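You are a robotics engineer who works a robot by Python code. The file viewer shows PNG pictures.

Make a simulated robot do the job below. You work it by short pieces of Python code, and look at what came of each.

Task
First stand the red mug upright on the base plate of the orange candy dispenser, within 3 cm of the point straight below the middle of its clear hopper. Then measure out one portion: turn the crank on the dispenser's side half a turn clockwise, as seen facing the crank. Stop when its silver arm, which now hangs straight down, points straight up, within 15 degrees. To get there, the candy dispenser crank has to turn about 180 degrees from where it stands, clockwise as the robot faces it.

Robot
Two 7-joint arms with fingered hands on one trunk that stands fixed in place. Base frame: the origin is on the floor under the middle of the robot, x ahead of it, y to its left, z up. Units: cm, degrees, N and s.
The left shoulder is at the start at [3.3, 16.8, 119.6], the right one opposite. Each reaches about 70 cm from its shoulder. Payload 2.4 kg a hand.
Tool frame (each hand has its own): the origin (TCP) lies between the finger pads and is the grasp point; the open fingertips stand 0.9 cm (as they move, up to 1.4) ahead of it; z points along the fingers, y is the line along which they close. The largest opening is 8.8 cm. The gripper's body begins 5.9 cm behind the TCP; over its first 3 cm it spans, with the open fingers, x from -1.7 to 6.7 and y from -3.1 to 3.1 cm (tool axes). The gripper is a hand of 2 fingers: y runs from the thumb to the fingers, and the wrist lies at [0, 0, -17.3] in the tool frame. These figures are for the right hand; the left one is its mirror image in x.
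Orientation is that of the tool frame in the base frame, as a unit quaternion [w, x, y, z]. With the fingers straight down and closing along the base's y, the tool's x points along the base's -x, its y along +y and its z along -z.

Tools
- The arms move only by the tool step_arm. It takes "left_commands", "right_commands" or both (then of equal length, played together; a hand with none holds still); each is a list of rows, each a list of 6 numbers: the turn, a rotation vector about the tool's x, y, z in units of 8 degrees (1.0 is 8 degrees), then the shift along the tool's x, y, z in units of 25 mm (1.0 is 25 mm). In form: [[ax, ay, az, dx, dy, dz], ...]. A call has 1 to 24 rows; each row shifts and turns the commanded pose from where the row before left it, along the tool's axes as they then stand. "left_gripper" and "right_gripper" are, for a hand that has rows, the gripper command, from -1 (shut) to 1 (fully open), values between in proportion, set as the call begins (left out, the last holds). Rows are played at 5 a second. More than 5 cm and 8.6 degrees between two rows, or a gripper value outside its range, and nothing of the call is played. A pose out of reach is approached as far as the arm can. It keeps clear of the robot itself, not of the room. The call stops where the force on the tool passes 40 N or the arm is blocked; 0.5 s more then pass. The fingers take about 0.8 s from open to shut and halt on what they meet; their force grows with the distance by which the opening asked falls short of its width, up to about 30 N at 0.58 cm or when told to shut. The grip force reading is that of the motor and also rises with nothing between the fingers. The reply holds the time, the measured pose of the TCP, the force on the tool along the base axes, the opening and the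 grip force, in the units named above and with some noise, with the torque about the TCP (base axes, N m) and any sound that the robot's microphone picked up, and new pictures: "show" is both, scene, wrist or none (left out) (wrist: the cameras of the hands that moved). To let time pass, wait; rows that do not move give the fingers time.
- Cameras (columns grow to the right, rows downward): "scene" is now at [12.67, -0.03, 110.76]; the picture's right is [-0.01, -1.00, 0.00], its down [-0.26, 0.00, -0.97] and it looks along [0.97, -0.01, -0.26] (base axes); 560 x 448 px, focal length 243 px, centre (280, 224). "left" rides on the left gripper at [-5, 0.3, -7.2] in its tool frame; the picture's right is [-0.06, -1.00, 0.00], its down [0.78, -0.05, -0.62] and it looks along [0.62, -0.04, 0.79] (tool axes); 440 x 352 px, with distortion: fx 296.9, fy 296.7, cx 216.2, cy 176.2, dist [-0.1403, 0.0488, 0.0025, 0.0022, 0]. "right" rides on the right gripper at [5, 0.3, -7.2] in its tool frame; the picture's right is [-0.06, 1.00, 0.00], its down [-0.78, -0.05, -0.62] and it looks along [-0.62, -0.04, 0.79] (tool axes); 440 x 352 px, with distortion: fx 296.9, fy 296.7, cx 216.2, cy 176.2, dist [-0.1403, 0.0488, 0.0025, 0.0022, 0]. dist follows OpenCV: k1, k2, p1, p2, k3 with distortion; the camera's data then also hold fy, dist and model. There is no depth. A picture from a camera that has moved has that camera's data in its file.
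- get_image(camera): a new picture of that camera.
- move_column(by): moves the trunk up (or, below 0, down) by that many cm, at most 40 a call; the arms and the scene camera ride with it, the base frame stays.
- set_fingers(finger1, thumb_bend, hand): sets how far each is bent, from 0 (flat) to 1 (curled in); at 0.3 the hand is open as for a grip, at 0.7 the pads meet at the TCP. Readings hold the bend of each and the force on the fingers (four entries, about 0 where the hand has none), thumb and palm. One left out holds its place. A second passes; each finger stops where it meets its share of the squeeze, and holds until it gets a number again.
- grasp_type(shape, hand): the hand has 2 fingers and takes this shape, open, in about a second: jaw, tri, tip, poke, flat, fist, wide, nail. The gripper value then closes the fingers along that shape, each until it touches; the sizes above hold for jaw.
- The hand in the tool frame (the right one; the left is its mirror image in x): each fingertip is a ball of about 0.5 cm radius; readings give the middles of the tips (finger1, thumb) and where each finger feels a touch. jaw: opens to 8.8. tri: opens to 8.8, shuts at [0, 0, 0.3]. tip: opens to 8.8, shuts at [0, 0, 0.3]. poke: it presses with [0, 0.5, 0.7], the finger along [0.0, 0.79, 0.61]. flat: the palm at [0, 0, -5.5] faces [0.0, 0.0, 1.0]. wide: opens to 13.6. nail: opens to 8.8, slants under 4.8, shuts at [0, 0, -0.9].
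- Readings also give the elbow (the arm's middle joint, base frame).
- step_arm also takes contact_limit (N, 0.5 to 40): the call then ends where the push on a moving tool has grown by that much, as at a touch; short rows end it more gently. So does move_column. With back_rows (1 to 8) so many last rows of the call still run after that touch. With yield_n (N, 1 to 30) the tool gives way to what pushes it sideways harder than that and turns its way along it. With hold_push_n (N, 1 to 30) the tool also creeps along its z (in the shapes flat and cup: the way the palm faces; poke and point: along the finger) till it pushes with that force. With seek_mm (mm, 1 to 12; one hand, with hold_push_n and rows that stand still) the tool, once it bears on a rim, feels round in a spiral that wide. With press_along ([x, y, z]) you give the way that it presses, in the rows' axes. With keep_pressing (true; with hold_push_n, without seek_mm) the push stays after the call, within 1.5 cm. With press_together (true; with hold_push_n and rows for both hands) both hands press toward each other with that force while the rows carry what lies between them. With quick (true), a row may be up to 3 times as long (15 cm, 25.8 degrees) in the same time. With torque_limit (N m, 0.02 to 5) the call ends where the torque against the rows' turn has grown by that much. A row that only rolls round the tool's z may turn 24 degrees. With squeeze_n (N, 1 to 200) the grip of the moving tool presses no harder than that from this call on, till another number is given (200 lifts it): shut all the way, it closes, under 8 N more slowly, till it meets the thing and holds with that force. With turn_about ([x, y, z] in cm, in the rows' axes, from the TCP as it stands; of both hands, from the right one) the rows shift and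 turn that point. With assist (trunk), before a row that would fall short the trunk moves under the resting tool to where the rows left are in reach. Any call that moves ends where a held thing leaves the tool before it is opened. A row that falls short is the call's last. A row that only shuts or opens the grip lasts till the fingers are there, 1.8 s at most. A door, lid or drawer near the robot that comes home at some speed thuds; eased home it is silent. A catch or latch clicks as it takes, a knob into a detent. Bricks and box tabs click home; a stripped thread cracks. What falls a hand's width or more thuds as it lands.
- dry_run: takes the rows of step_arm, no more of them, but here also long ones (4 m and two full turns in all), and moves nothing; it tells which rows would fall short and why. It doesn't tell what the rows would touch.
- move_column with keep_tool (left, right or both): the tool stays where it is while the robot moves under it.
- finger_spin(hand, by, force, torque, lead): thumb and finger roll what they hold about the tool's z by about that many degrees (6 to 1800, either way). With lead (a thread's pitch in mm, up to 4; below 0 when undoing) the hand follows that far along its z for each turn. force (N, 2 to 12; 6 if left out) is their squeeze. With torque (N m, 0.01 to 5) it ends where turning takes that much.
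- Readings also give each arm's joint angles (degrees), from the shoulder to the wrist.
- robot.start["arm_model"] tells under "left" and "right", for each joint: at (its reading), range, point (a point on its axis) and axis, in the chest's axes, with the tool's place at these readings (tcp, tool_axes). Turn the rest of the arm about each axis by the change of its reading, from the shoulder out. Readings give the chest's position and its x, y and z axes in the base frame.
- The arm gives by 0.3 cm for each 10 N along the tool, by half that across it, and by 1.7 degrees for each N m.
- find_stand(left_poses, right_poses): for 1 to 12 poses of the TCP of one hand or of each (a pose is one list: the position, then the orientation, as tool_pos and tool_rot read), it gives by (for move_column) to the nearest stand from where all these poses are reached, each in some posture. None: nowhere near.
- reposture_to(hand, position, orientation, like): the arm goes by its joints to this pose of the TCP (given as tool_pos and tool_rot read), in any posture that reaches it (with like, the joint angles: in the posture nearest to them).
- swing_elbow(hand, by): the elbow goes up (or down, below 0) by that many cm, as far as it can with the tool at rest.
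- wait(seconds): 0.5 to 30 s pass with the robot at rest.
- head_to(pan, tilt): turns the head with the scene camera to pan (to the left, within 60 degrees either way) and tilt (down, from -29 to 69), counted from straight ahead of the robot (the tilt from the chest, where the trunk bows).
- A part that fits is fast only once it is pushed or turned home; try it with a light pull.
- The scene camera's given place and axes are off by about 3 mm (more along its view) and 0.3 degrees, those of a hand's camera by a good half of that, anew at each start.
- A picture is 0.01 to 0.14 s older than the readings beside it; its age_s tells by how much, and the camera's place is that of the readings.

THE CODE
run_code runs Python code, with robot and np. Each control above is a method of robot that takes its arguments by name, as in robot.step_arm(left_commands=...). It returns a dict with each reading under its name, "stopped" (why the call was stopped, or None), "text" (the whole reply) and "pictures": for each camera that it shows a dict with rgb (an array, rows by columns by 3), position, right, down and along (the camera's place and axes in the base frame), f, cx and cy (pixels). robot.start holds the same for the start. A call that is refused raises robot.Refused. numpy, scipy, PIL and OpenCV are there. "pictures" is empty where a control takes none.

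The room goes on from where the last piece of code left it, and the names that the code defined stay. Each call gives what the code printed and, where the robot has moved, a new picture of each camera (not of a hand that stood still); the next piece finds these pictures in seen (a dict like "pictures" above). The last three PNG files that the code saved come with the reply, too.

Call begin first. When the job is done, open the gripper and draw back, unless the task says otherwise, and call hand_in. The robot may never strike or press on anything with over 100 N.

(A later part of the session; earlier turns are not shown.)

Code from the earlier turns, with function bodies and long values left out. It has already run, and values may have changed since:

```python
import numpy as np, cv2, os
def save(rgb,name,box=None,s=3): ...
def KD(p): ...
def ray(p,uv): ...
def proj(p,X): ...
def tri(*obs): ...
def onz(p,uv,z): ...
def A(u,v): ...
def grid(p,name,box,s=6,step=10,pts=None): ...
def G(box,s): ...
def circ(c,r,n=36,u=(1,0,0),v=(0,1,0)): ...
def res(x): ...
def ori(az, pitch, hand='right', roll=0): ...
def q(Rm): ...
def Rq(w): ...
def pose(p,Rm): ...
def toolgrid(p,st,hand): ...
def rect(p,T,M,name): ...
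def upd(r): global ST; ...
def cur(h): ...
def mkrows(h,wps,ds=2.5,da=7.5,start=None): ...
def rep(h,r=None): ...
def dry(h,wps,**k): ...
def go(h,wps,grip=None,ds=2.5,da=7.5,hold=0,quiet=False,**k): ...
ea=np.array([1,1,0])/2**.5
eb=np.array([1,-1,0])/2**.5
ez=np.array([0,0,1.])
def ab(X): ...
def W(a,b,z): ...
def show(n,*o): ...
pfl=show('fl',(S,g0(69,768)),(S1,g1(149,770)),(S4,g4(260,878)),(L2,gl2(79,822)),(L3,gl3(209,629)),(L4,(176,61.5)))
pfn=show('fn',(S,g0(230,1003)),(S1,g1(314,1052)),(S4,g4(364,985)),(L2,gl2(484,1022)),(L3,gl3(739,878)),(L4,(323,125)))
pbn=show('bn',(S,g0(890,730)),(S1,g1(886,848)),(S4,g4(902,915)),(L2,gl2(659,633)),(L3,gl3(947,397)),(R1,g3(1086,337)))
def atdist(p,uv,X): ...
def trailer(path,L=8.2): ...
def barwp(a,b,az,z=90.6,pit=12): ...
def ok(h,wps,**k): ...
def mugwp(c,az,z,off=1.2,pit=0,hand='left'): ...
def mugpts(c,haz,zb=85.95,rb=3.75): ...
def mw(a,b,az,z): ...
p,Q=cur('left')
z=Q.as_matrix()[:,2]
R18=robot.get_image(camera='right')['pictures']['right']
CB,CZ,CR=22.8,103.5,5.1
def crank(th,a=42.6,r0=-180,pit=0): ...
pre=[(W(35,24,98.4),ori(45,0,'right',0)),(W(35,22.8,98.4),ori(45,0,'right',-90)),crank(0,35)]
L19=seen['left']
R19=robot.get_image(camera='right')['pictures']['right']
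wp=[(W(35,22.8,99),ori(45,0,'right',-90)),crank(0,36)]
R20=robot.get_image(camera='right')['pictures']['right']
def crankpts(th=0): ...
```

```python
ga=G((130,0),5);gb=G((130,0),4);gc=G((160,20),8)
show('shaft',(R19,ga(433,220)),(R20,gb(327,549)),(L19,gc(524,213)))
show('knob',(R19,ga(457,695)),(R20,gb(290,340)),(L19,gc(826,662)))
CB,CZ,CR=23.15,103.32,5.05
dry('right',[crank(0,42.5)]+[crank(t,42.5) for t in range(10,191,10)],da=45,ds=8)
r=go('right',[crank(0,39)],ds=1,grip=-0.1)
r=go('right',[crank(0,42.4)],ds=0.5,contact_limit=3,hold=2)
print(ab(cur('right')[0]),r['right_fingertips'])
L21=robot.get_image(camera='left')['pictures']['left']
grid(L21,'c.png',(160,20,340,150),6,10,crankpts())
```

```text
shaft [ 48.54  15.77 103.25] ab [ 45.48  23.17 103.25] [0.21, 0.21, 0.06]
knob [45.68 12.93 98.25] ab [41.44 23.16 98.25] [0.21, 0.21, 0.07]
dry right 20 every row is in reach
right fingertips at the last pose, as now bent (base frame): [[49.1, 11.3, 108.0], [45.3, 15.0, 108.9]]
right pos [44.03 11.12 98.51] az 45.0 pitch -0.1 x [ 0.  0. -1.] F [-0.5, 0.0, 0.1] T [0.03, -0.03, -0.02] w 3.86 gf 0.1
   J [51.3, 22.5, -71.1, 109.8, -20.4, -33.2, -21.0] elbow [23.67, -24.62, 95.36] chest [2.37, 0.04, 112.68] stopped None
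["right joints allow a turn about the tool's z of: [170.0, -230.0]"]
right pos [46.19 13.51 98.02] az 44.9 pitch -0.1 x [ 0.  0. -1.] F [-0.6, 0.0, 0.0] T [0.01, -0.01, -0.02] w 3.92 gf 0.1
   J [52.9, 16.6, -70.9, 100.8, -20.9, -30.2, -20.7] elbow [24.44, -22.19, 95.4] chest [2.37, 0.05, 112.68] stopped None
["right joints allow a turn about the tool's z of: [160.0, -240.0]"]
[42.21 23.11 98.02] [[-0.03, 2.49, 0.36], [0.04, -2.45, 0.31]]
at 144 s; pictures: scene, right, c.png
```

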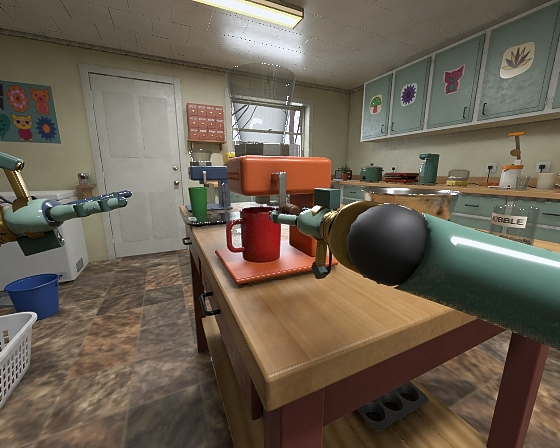

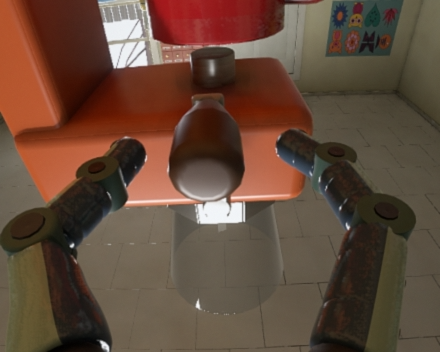

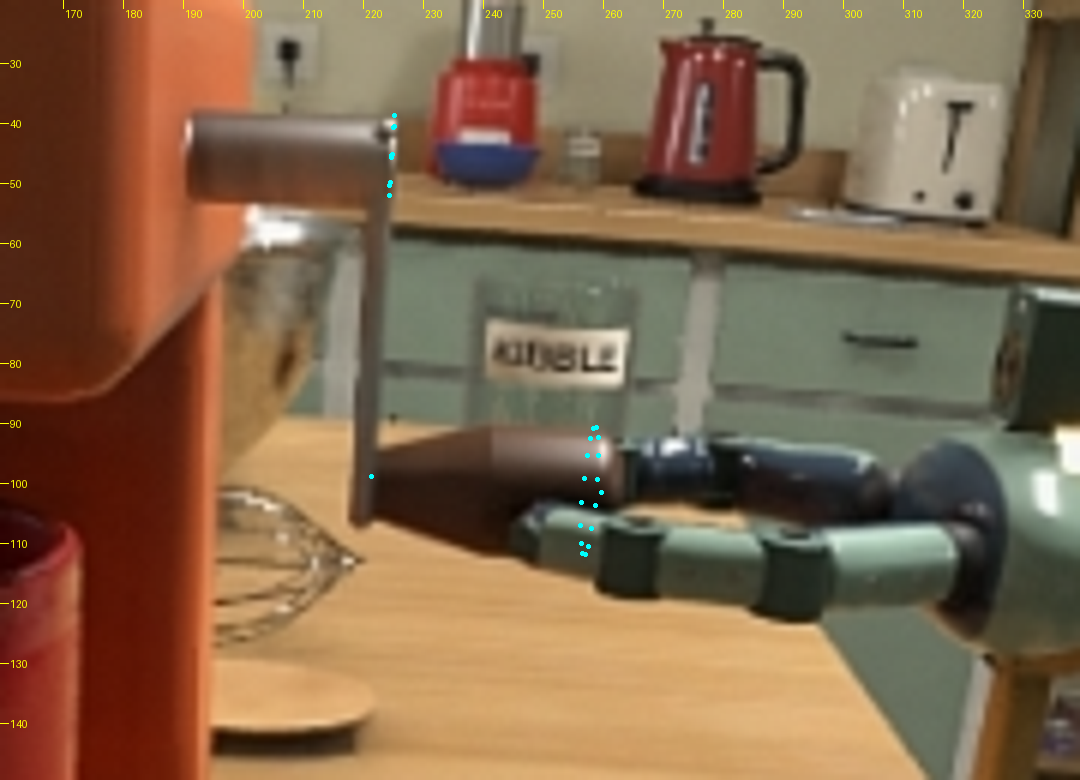

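```python
r=go('right',[crank(0,42.65)],ds=0.2,hold=4)
print(ab(cur('right')[0]))
e=crank(0,42.65)[0]-cur('right')[0]
if abs(e[2])>0.12 or abs(e@eb)>0.15:
    p,Q=cur('right');r=go('right',[(p+0.6*e,Q)],hold=4);print(ab(cur('right')[0]))
r=go('right',[],grip=-1,hold=8,squeeze_n=7)
print(ab(cur('right')[0]),r['right_fingertips'],r['right_finger forces'],r.get('right_touch'),r.get('right_mean force'))
L21=robot.get_image(camera='left')['pictures']['left']
grid(L21,'c.png',(160,20,340,150),6,10,crankpts())
```

```text
right pos [46.48 13.93 98.36] az 44.9 pitch -0.0 x [ 0.  0. -1.] F [-0.2, -0.1, 0.8] T [0.01, 0.01, 0.04] w 3.92 gf 0.1
   J [53.8, 15.8, -70.9, 99.7, -20.2, -30.1, -20.8] elbow [25.12, -21.78, 95.57] chest [2.38, 0.05, 112.68] stopped None
["right joints allow a turn about the tool's z of: [160.0, -240.0]"]
[42.72 23.02 98.36]
right pos [46.5  13.85 98.31] az 44.8 pitch -0.1 x [ 0.  0. -1.] F [-0.3, -0.5, 0.5] T [-0.01, 0.0, 0.02] w 1.71 gf 6.7
   J [53.9, 15.8, -70.9, 99.6, -20.2, -30.0, -20.8] elbow [25.12, -21.78, 95.57] chest [2.37, 0.05, 112.68] stopped None
["right joints allow a turn about the tool's z of: [160.0, -240.0]"]
[42.67 23.09 98.31] [[0.02, 1.36, 0.29], [0.04, -1.38, 0.26]] [6.3, 0.0, 0.0, 0.1, 6.4, 0.0] [[-0.01, 1.1, 0.3], [0.16, -1.13, 0.25]] [0.11, -0.09, 0.33]
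at 148 s; pictures: scene, right, c.png
```

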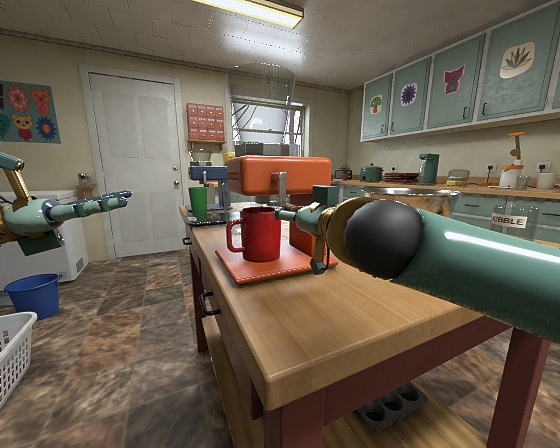

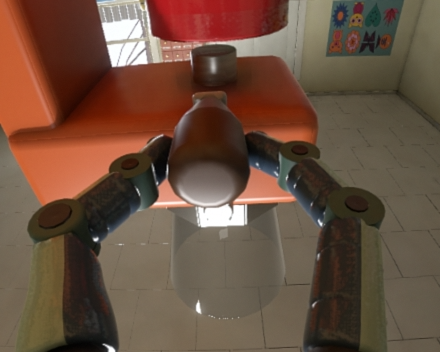

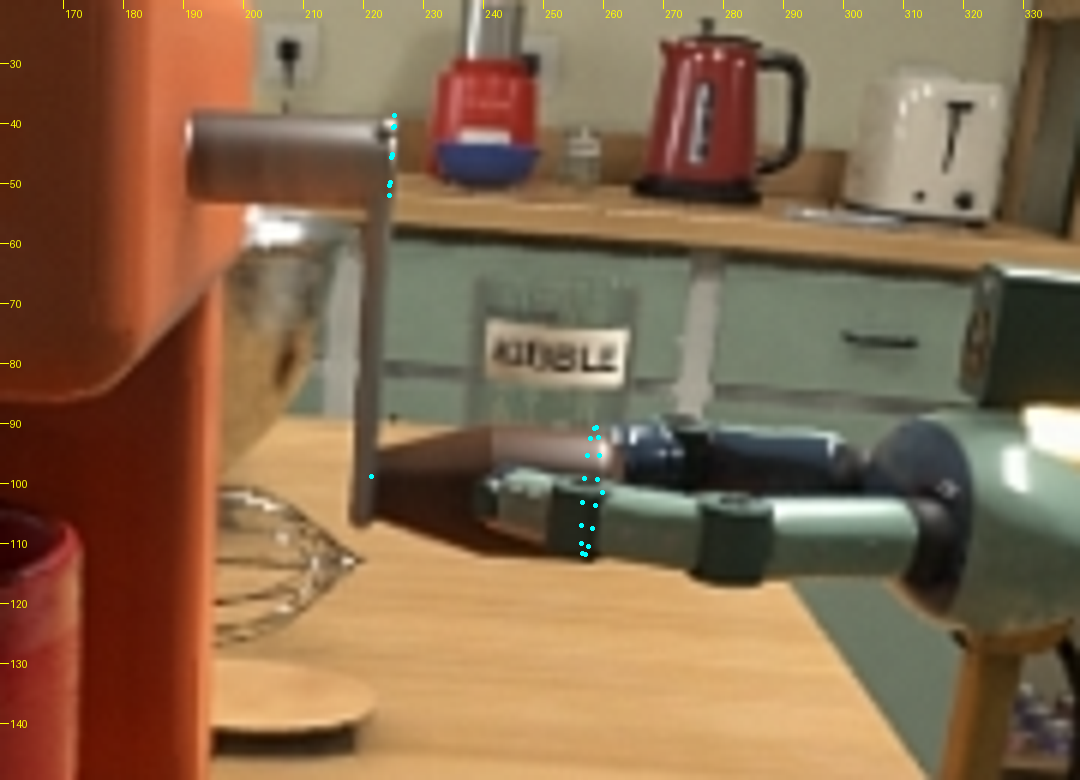

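```python
TH=0
def turn(to,step=3,lim=10,dr=0):
    global TH
    n=int(np.ceil(abs(to-TH)/step));ths=np.linspace(TH,to,n+1)
    rows=mkrows('right',[crank(t,42.65) for t in ths[1:]],ds=5,da=8,start=crank(TH,42.65))
    for rw in rows: rw[3]+=dr/2.5/len(rows)
    r=upd(robot.step_arm(right_commands=rows+[[0]*6]*4,contact_limit=lim))
    p,Q=cur('right');M=Q.as_matrix();x=ab(p)
    ang=np.degrees(np.arctan2(CB-x[1],CZ-x[2]))%360
    roll=np.degrees(np.arctan2(-M[:,0]@eb,-M[2,0]))%360
    F=np.array(r.get('right_mean force',r['right_contact_force']))
    print('ab',x,'angle %.1f roll %.1f radius %.2f'%(ang,roll,np.hypot(CB-x[1],CZ-x[2])),'F(tool: radial,tang,axial)',F@M,'fingers',r['right_finger forces'],'tips',r['right_fingertips'],'touch',r.get('right_touch'),'w',r['right_grip_width'])
    print('  J',r['right_joint angles'],r['right_elbow'],[l for l in r['text'].split('\n') if not l.startswith(('left_','right_','time','trunk tr','chest','head pan'))])
    TH=to if not r['stopped'] else ang
    return r
r=turn(30)
L22=robot.get_image(camera='left')['pictures']['left']
grid(L22,'c.png',(40,0,360,260),3,20,crankpts(TH))
```

```text
ab [42.67 20.46 99.09] angle 32.4 roll 30.1 radius 5.01 F(tool: radial,tang,axial) [-0.41 -0.98  2.49] fingers [5.4, 0.0, 0.0, 0.0, 6.7, 0.1] tips [[0.02, 1.36, 0.29], [0.04, -1.38, 0.26]] touch [[0.07, 0.97, 0.36], [0.07, -1.08, 0.22]] w 1.73
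  J [46.5, 10.4, -63.8, 102.4, -13.9, -32.9, -6.6] [23.0, -19.26, 93.01] ["right joints allow a turn about the tool's z of: [110.0, -270.0]"]
at 151 s; pictures: scene, right, c.png
```

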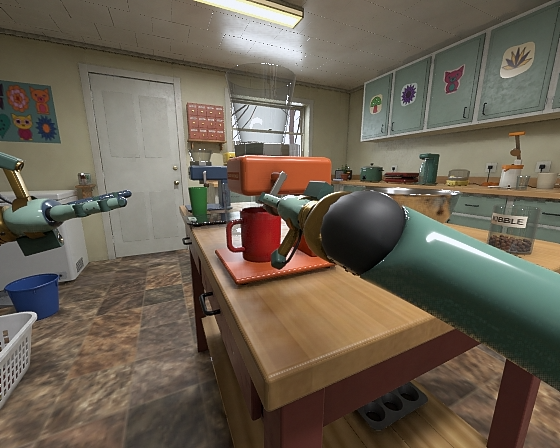

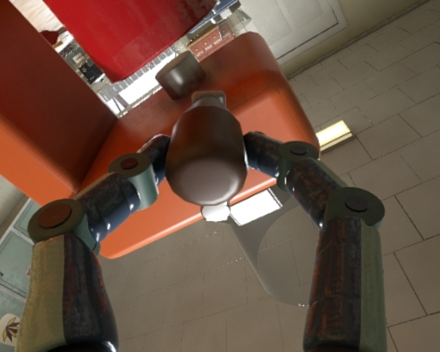

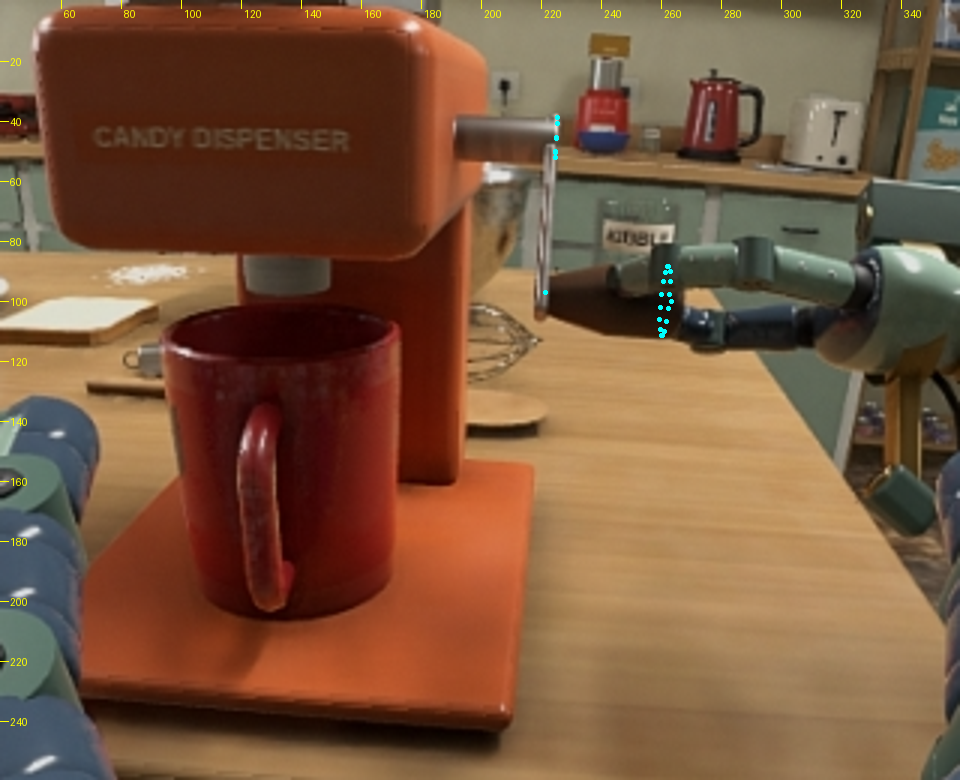

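```python
rows=mkrows('right',[crank(t,42.65) for t in np.arange(37.5,181,7.5)],ds=5,da=8,start=crank(TH,42.65))
print(robot.dry_run(right_commands=rows)['text'])
r=turn(60)
if not r['stopped']: r=turn(90)
L22=robot.get_image(camera='left')['pictures']['left']
grid(L22,'c.png',(40,0,360,260),3,20,crankpts(TH))
```

```text
every row is in reach
right fingertips at the last pose, as now bent (base frame): [[47.6, 13.3, 108.5], [45.7, 15.2, 108.5]]
ab [ 42.84  18.87 100.84] angle 59.9 roll 60.0 radius 4.95 F(tool: radial,tang,axial) [-1.99 -1.69 -0.27] fingers [6.0, 0.0, 0.0, 0.1, 7.3, 0.0] tips [[0.02, 1.36, 0.29], [0.04, -1.38, 0.26]] touch [[0.13, 1.06, 0.26], [-0.02, -1.06, 0.35]] w 1.81
  J [39.8, 3.4, -55.5, 104.6, -6.0, -36.2, 5.0] [21.02, -15.98, 91.05] ["right joints allow a turn about the tool's z of: [60.0, -300.0]"]
ab [ 42.79  18.11 103.4 ] angle 90.9 roll 90.2 radius 5.04 F(tool: radial,tang,axial) [-3.33 -1.74  0.75] fingers [6.0, 0.0, 0.0, 0.0, 7.4, 0.0] tips [[0.02, 1.36, 0.29], [0.04, -1.38, 0.26]] touch [[0.12, 1.08, 0.3], [-0.07, -1.06, 0.31]] w 1.86
  J [34.0, -4.9, -46.6, 107.1, 1.3, -41.1, 16.7] [18.92, -12.31, 90.13] ["right joints allow a turn about the tool's z of: [30.0, -340.0]"]
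at 157 s; pictures: scene, right, c.png
```

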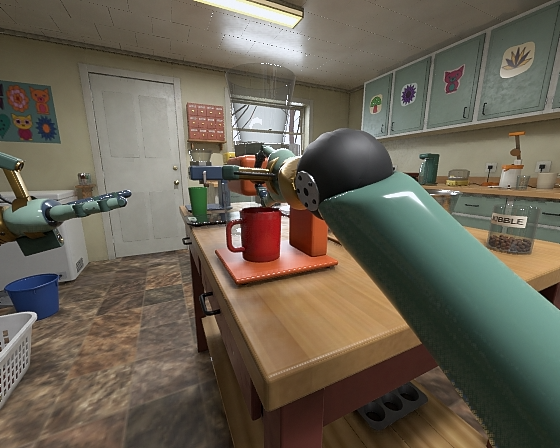

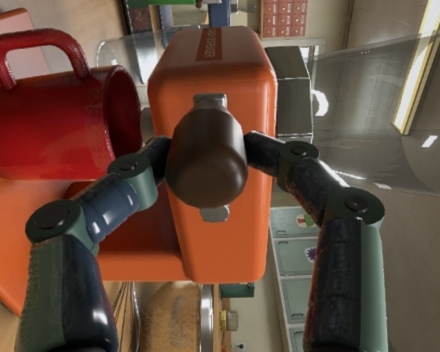

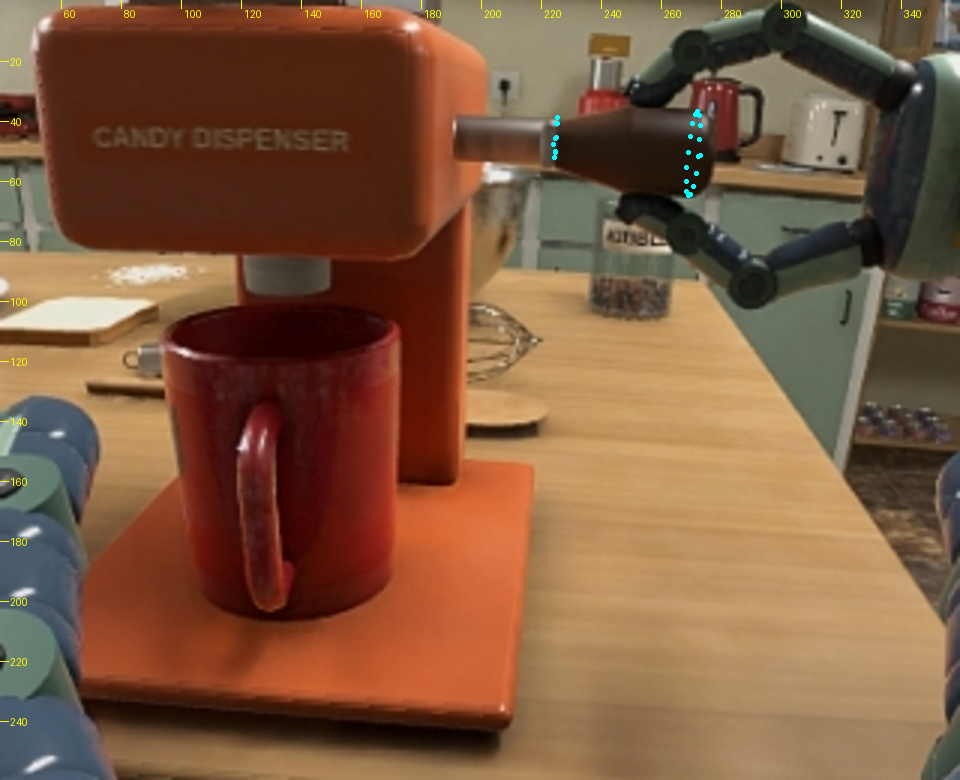

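```python
r=turn(120,dr=-0.07)
if not r['stopped']:
    Fr=(np.array(r['right_mean force'])@cur('right')[1].as_matrix())[0]
    r=turn(150,dr=float(np.clip(Fr*0.02,-0.1,0.1)))
L22=robot.get_image(camera='left')['pictures']['left']
grid(L22,'c.png',(40,0,360,260),3,20,crankpts(TH))
```

```text
ab [ 42.69  18.93 105.86] angle 121.0 roll 120.0 radius 4.93 F(tool: radial,tang,axial) [-4.54 -1.33  0.43] fingers [6.3, 0.0, 0.1, 0.1, 7.4, 0.0] tips [[0.02, 1.36, 0.29], [0.04, -1.38, 0.26]] touch [[0.17, 1.02, 0.35], [0.0, -1.11, 0.34]] w 1.87
  J [31.7, -11.6, -39.1, 108.6, 6.9, -46.1, 33.6] [17.72, -9.63, 90.04] ["right joints allow a turn about the tool's z of: [10.0, -360.0]"]
ab [ 42.84  20.81 107.47] angle 150.6 roll 150.0 radius 4.76 F(tool: radial,tang,axial) [-3.65 -1.19  0.78] fingers [6.2, 0.0, 0.0, 0.1, 7.4, 0.0] tips [[0.02, 1.36, 0.29], [0.04, -1.38, 0.26]] touch [[0.16, 1.07, 0.23], [0.07, -1.2, 0.29]] w 1.87
  J [34.9, -11.2, -35.6, 108.5, 12.0, -48.3, 60.9] [19.1, -9.8, 90.91] ["right joints allow a turn about the tool's z of: [10.0, -360.0]"]
at 163 s; pictures: scene, right, c.png
```

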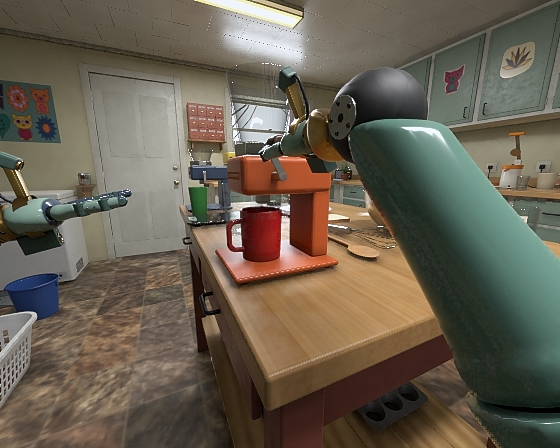

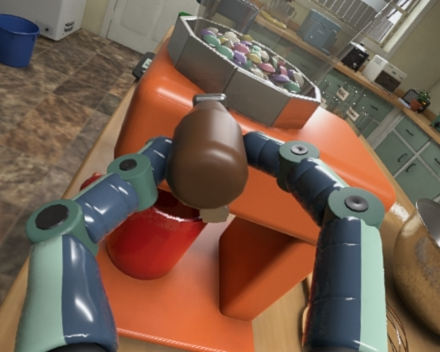

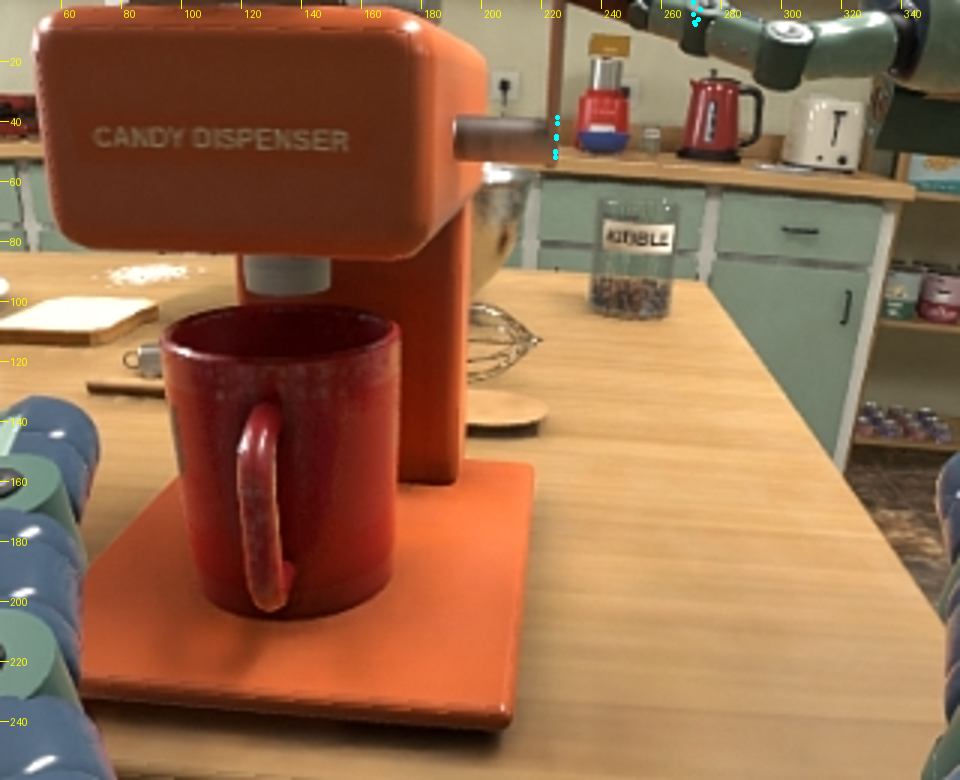

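```python
rows=mkrows('right',[crank(t,42.65) for t in np.arange(153,181,3)],ds=5,da=8,start=crank(TH,42.65))
t=robot.dry_run(right_commands=rows)['text'];print(t)
if 'every row' in t:
    r=turn(180,step=2.5,dr=-0.1)
    r=upd(robot.wait(seconds=2));print([l for l in r['text'].split('\n') if not l.startswith(('left_','right_'))])
L22=robot.get_image(camera='left')['pictures']['left']
grid(L22,'c.png',(40,0,360,260),3,20,crankpts(TH))
```

```text
every row is in reach
right fingertips at the last pose, as now bent (base frame): [[47.8, 13.1, 108.3], [45.9, 15.0, 108.3]]
ab [ 42.76  23.24 108.38] angle 181.0 roll 180.0 radius 5.06 F(tool: radial,tang,axial) [-0.36 -0.44 -1.36] fingers [3.0, 0.1, 0.1, 0.0, 3.4, 0.0] tips [[-0.01, 1.28, 0.25], [0.02, -1.45, 0.34]] touch [[0.05, 1.1, 0.3], [0.04, -1.12, 0.26]] w 1.8
  J [36.7, -10.9, -31.0, 107.0, 17.6, -49.5, 86.3] [20.1, -10.27, 91.29] ["right joints allow a turn about the tool's z of: [20.0, -360.0]"]
['time: 168.4', 'trunk travel left (down, up): [-35.4, 49.6]', 'chest position: [2.47, 0.23, 112.57]', 'chest axes: [[0.9963, -0.0002, -0.0865], [0.0, 1.0, -0.0018], [0.0865, 0.0018, 0.9963]]', 'head pan, tilt: [20.0, 12.1]']
at 168 s; pictures: scene, right, c.png
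```

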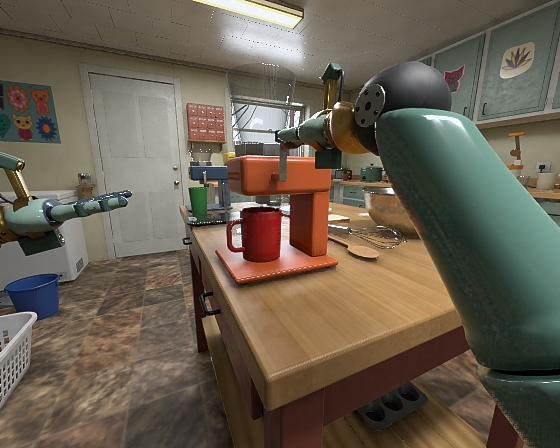

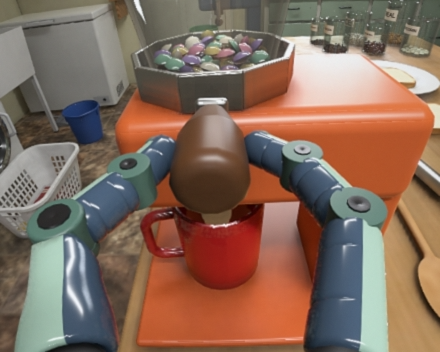

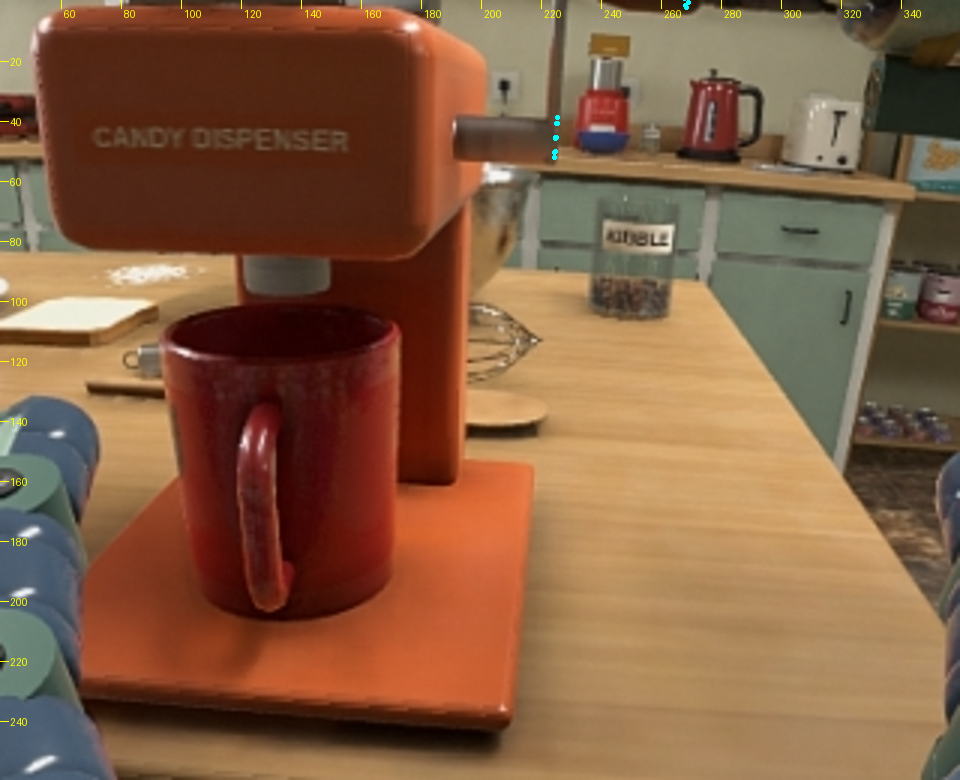

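```python
r=go('right',[],grip=0.1,hold=6)
p,Q=cur('right')
wp=[(p-5*ea,Q),(W(34,23.2,105),ori(45,-3))]
if ok('right',wp): r=go('right',wp,ds=0.8,contact_limit=4)
r=go('right',[],grip=1,hold=5)
r=upd(robot.wait(seconds=3))
R23=robot.get_image(camera='right')['pictures']['right']
S23=robot.get_image(camera='scene')['pictures']['scene']
grid(R23,'a.png',(100,0,340,260),4,20,crankpts(180))
```

```text
right pos [ 46.71  13.84 108.38] az 45.2 pitch 0.4 x [0. 0. 1.] F [0.1, 0.1, -0.5] T [-0.01, -0.01, 0.01] w 4.86 gf 0.1
   J [36.8, -11.0, -31.0, 107.0, 17.6, -49.5, 86.3] elbow [20.1, -10.27, 91.29] chest [2.5, 0.25, 112.57] stopped None
["right joints allow a turn about the tool's z of: [20.0, -360.0]"]
dry right 5 every row is in reach
right fingertips at the last pose, as now bent (base frame): [[42.7, 5.9, 104.9], [38.5, 10.0, 104.9]]
right pos [ 40.39   7.68 104.85] az 44.9 pitch -3.1 x [-0.04 -0.04  1.  ] F [-0.3, -0.8, 0.4] T [0.0, -0.03, 0.0] w 4.86 gf 0.0
   J [20.1, 1.3, -30.6, 127.6, 20.6, -46.3, 85.6] elbow [13.38, -15.77, 86.92] chest [2.33, 0.14, 112.51] stopped None
["right joints allow a turn about the tool's z of: [30.0, -360.0]"]
right pos [ 40.38   7.67 104.83] az 45.0 pitch -3.1 x [-0.04 -0.04  1.  ] F [0.2, -0.3, -0.1] T [0.0, 0.01, -0.01] w 8.79 gf 0.0
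   J [20.0, 1.3, -30.6, 127.6, 20.5, -46.3, 85.6] elbow [13.38, -15.77, 86.92] chest [2.33, 0.14, 112.51] stopped None
["right joints allow a turn about the tool's z of: [30.0, -360.0]"]
at 180 s; pictures: scene, right, a.png
```

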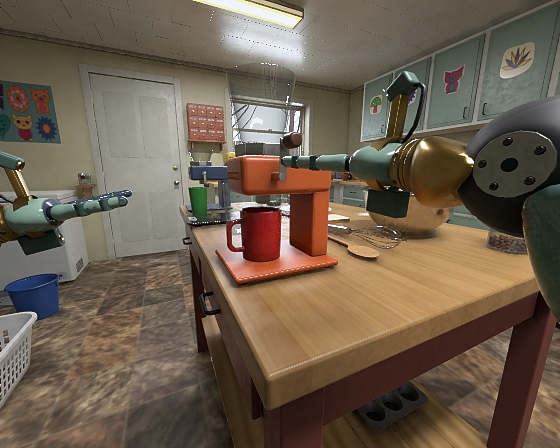

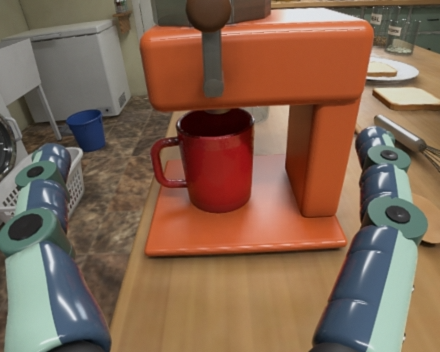

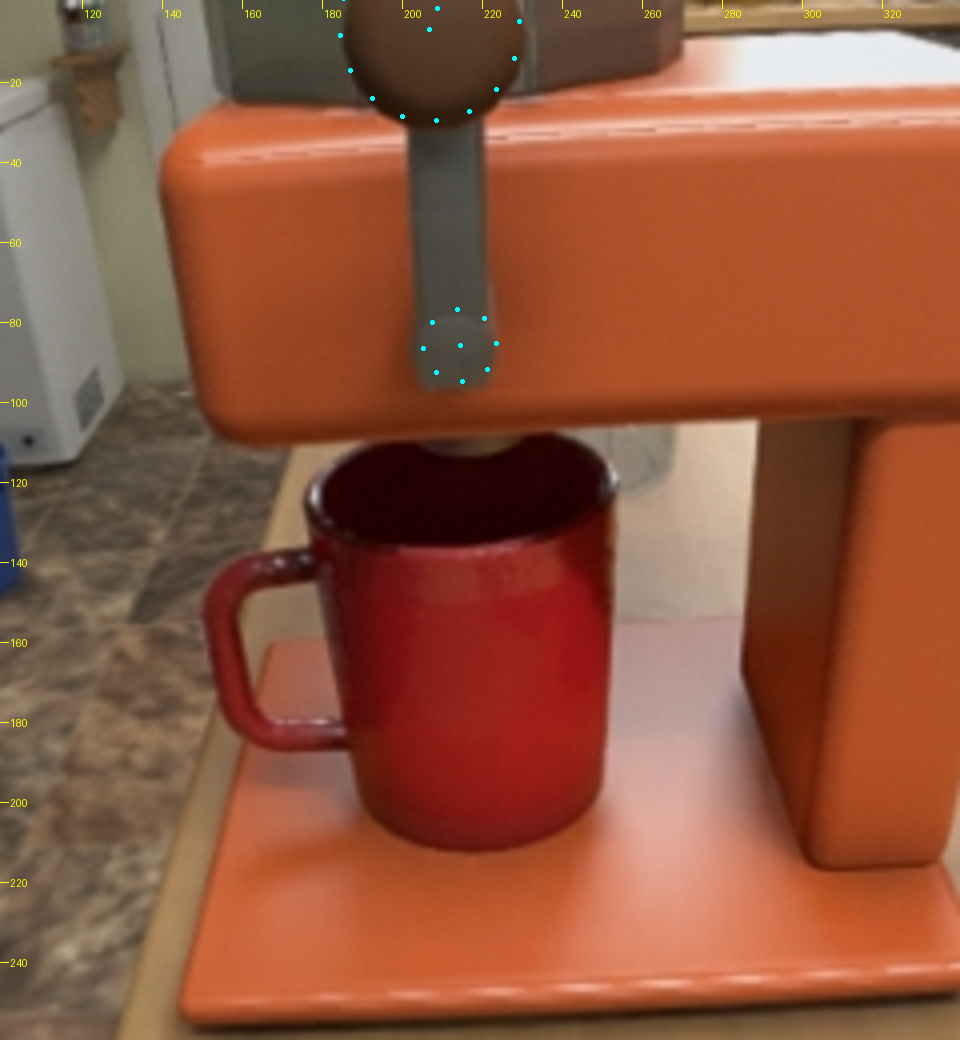

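```python
wp=[([42,-8,106],ori(45,0)),([44,-20,108],ori(45,5))]
if ok('right',wp): r=go('right',wp,ds=1.5,da=5)
wp=[(W(50,3,106),ori(-42,5,'left')),(W(54,6,112),ori(-45,18,'left'))]
if ok('left',wp): r=go('left',wp,ds=1.5,da=5,hold=2)
L24=robot.get_image(camera='left')['pictures']['left']
print(ab(L24['position']))
u,v=proj(L24,W(54,22.7,94))[0];print(u,v)
im=(255*(np.asarray(L24['rgb'])/255.)**0.55)
save(im,'a.png',(int(u)-70,max(0,int(v)-70),int(u)+70,int(v)+70),6)
```

```text
dry right 12 every row is in reach
right fingertips at the last pose, as now bent (base frame): [[47.7, -23.4, 108.1], [40.7, -16.3, 108.0]]
right pos [ 43.99 -20.13 108.08] az 45.0 pitch 5.1 x [0.06 0.07 1.  ] F [-0.4, 0.3, 0.2] T [0.0, -0.01, 0.0] w 8.79 gf 0.0
   J [19.1, 49.1, 6.8, 117.5, 94.3, -47.0, 62.1] elbow [11.15, -37.51, 96.27] chest [2.3, 0.06, 112.53] stopped None
["right joints allow a turn about the tool's z of: [160.0, -230.0]"]
dry left 7 every row is in reach
left fingertips at the last pose, as now bent (base frame): [[46.0, 37.1, 111.9], [38.9, 30.1, 112.0]]
left pos [ 42.26  33.86 112.14] az -45.0 pitch 17.6 x [-0.22  0.21 -0.95] F [0.8, 0.6, -0.1] T [0.0, 0.01, 0.01] w 8.81 gf 0.1
   J [7.2, 115.1, -18.7, 95.1, 16.2, 46.1, 173.5] elbow [6.06, 41.44, 123.57] chest [2.36, 0.09, 112.74] stopped None
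["left joints allow a turn about the tool's z of: [360.0, -30.0]"]
[ 54.23   0.63 118.98]
208.30296449330137 138.5967520216098
at 187 s; pictures: scene, right, left, a.png
```

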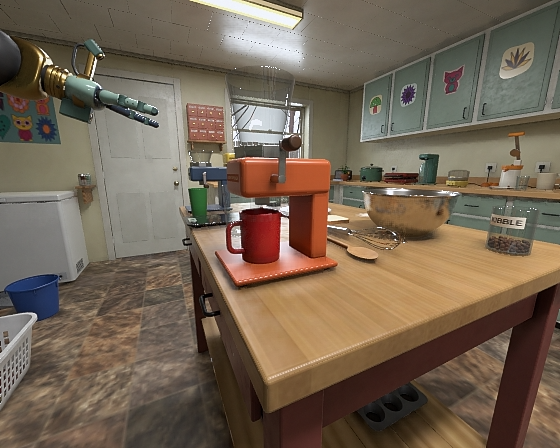

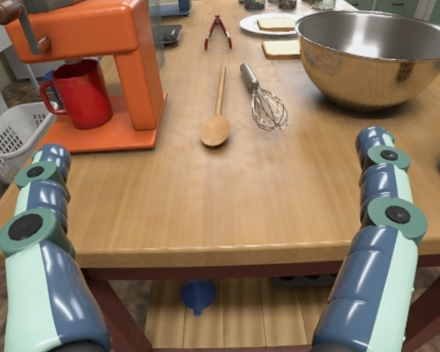

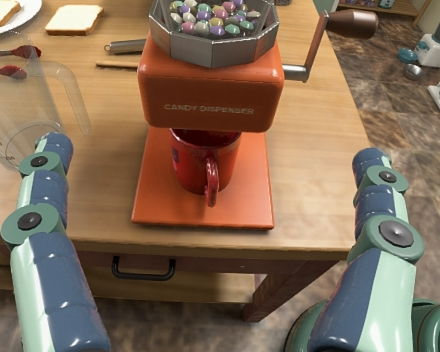

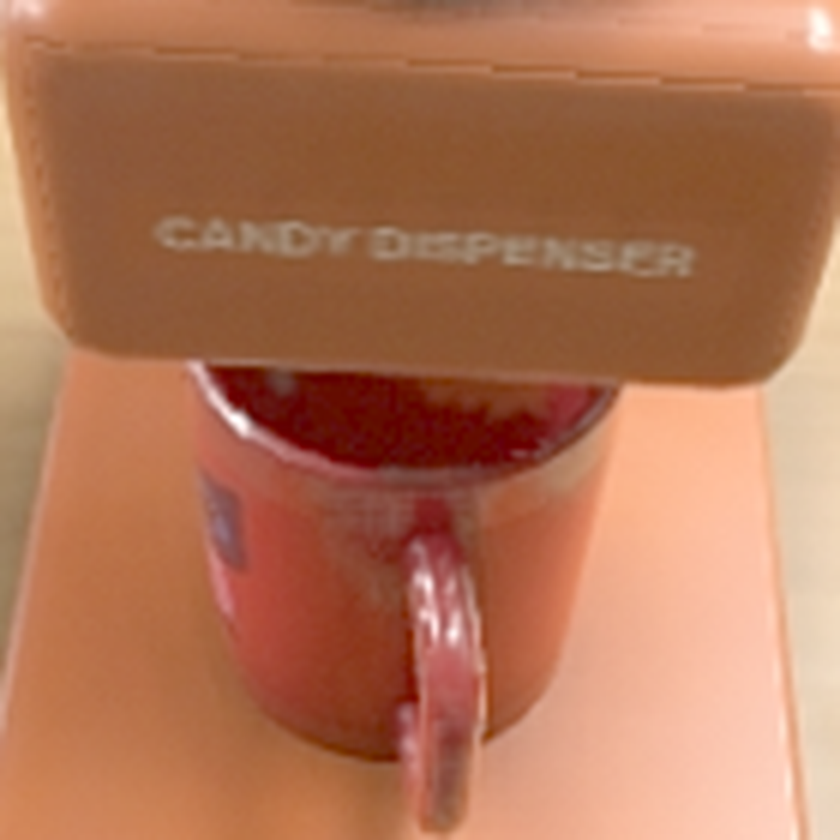

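```python
wp=[(W(50,-1,113),ori(-40,18,'left'))]
if ok('left',wp): r=go('left',wp,ds=1.5,da=5,hold=2)
r=upd(robot.wait(seconds=3))
S25=robot.get_image(camera='scene')['pictures']['scene']
grid(S25,'a.png',(190,110,370,300),5,20,np.vstack([crankpts(180),[pfl,pfn,pbn],circ([54.2,22.25,87.55],3.7,24)]))
```

```text
dry left 4 every row is in reach
left fingertips at the last pose, as now bent (base frame): [[38.1, 39.6, 112.8], [31.7, 32.1, 112.8]]
left pos [ 34.63  36.16 112.84] az -40.4 pitch 18.0 x [-0.24  0.2  -0.95] F [-0.4, -0.5, -0.4] T [-0.02, -0.01, -0.02] w 8.81 gf 0.0
   J [22.1, 132.7, -46.7, 107.0, 35.7, 53.4, 156.9] elbow [1.04, 37.99, 128.64] chest [2.3, 0.04, 112.53] stopped None
["left joints allow a turn about the tool's z of: [360.0, -30.0]"]
at 192 s; pictures: scene, left, a.png
```

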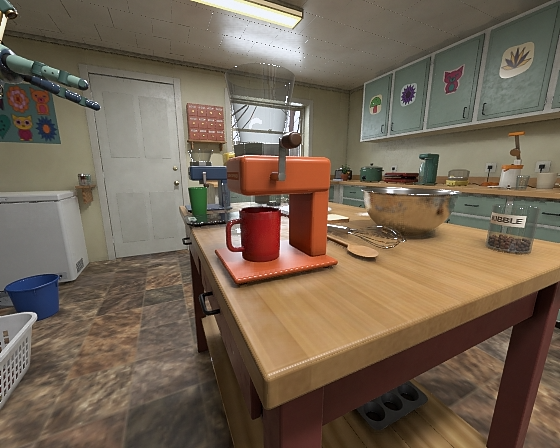

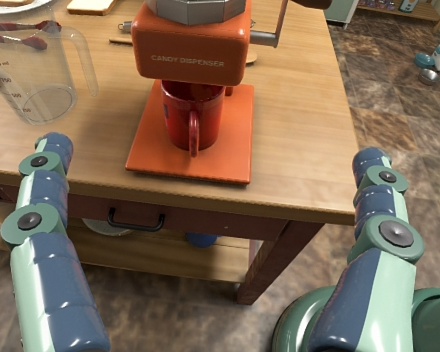

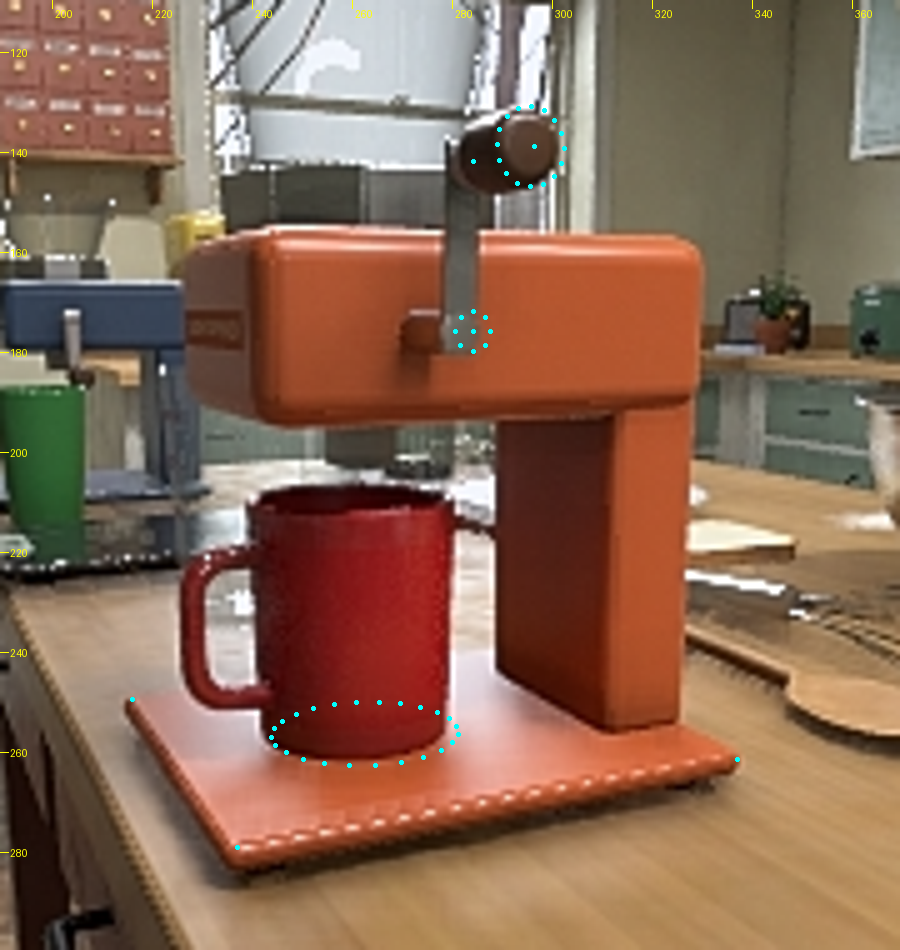

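Request:
hand_in()

```text
Handed in.
```

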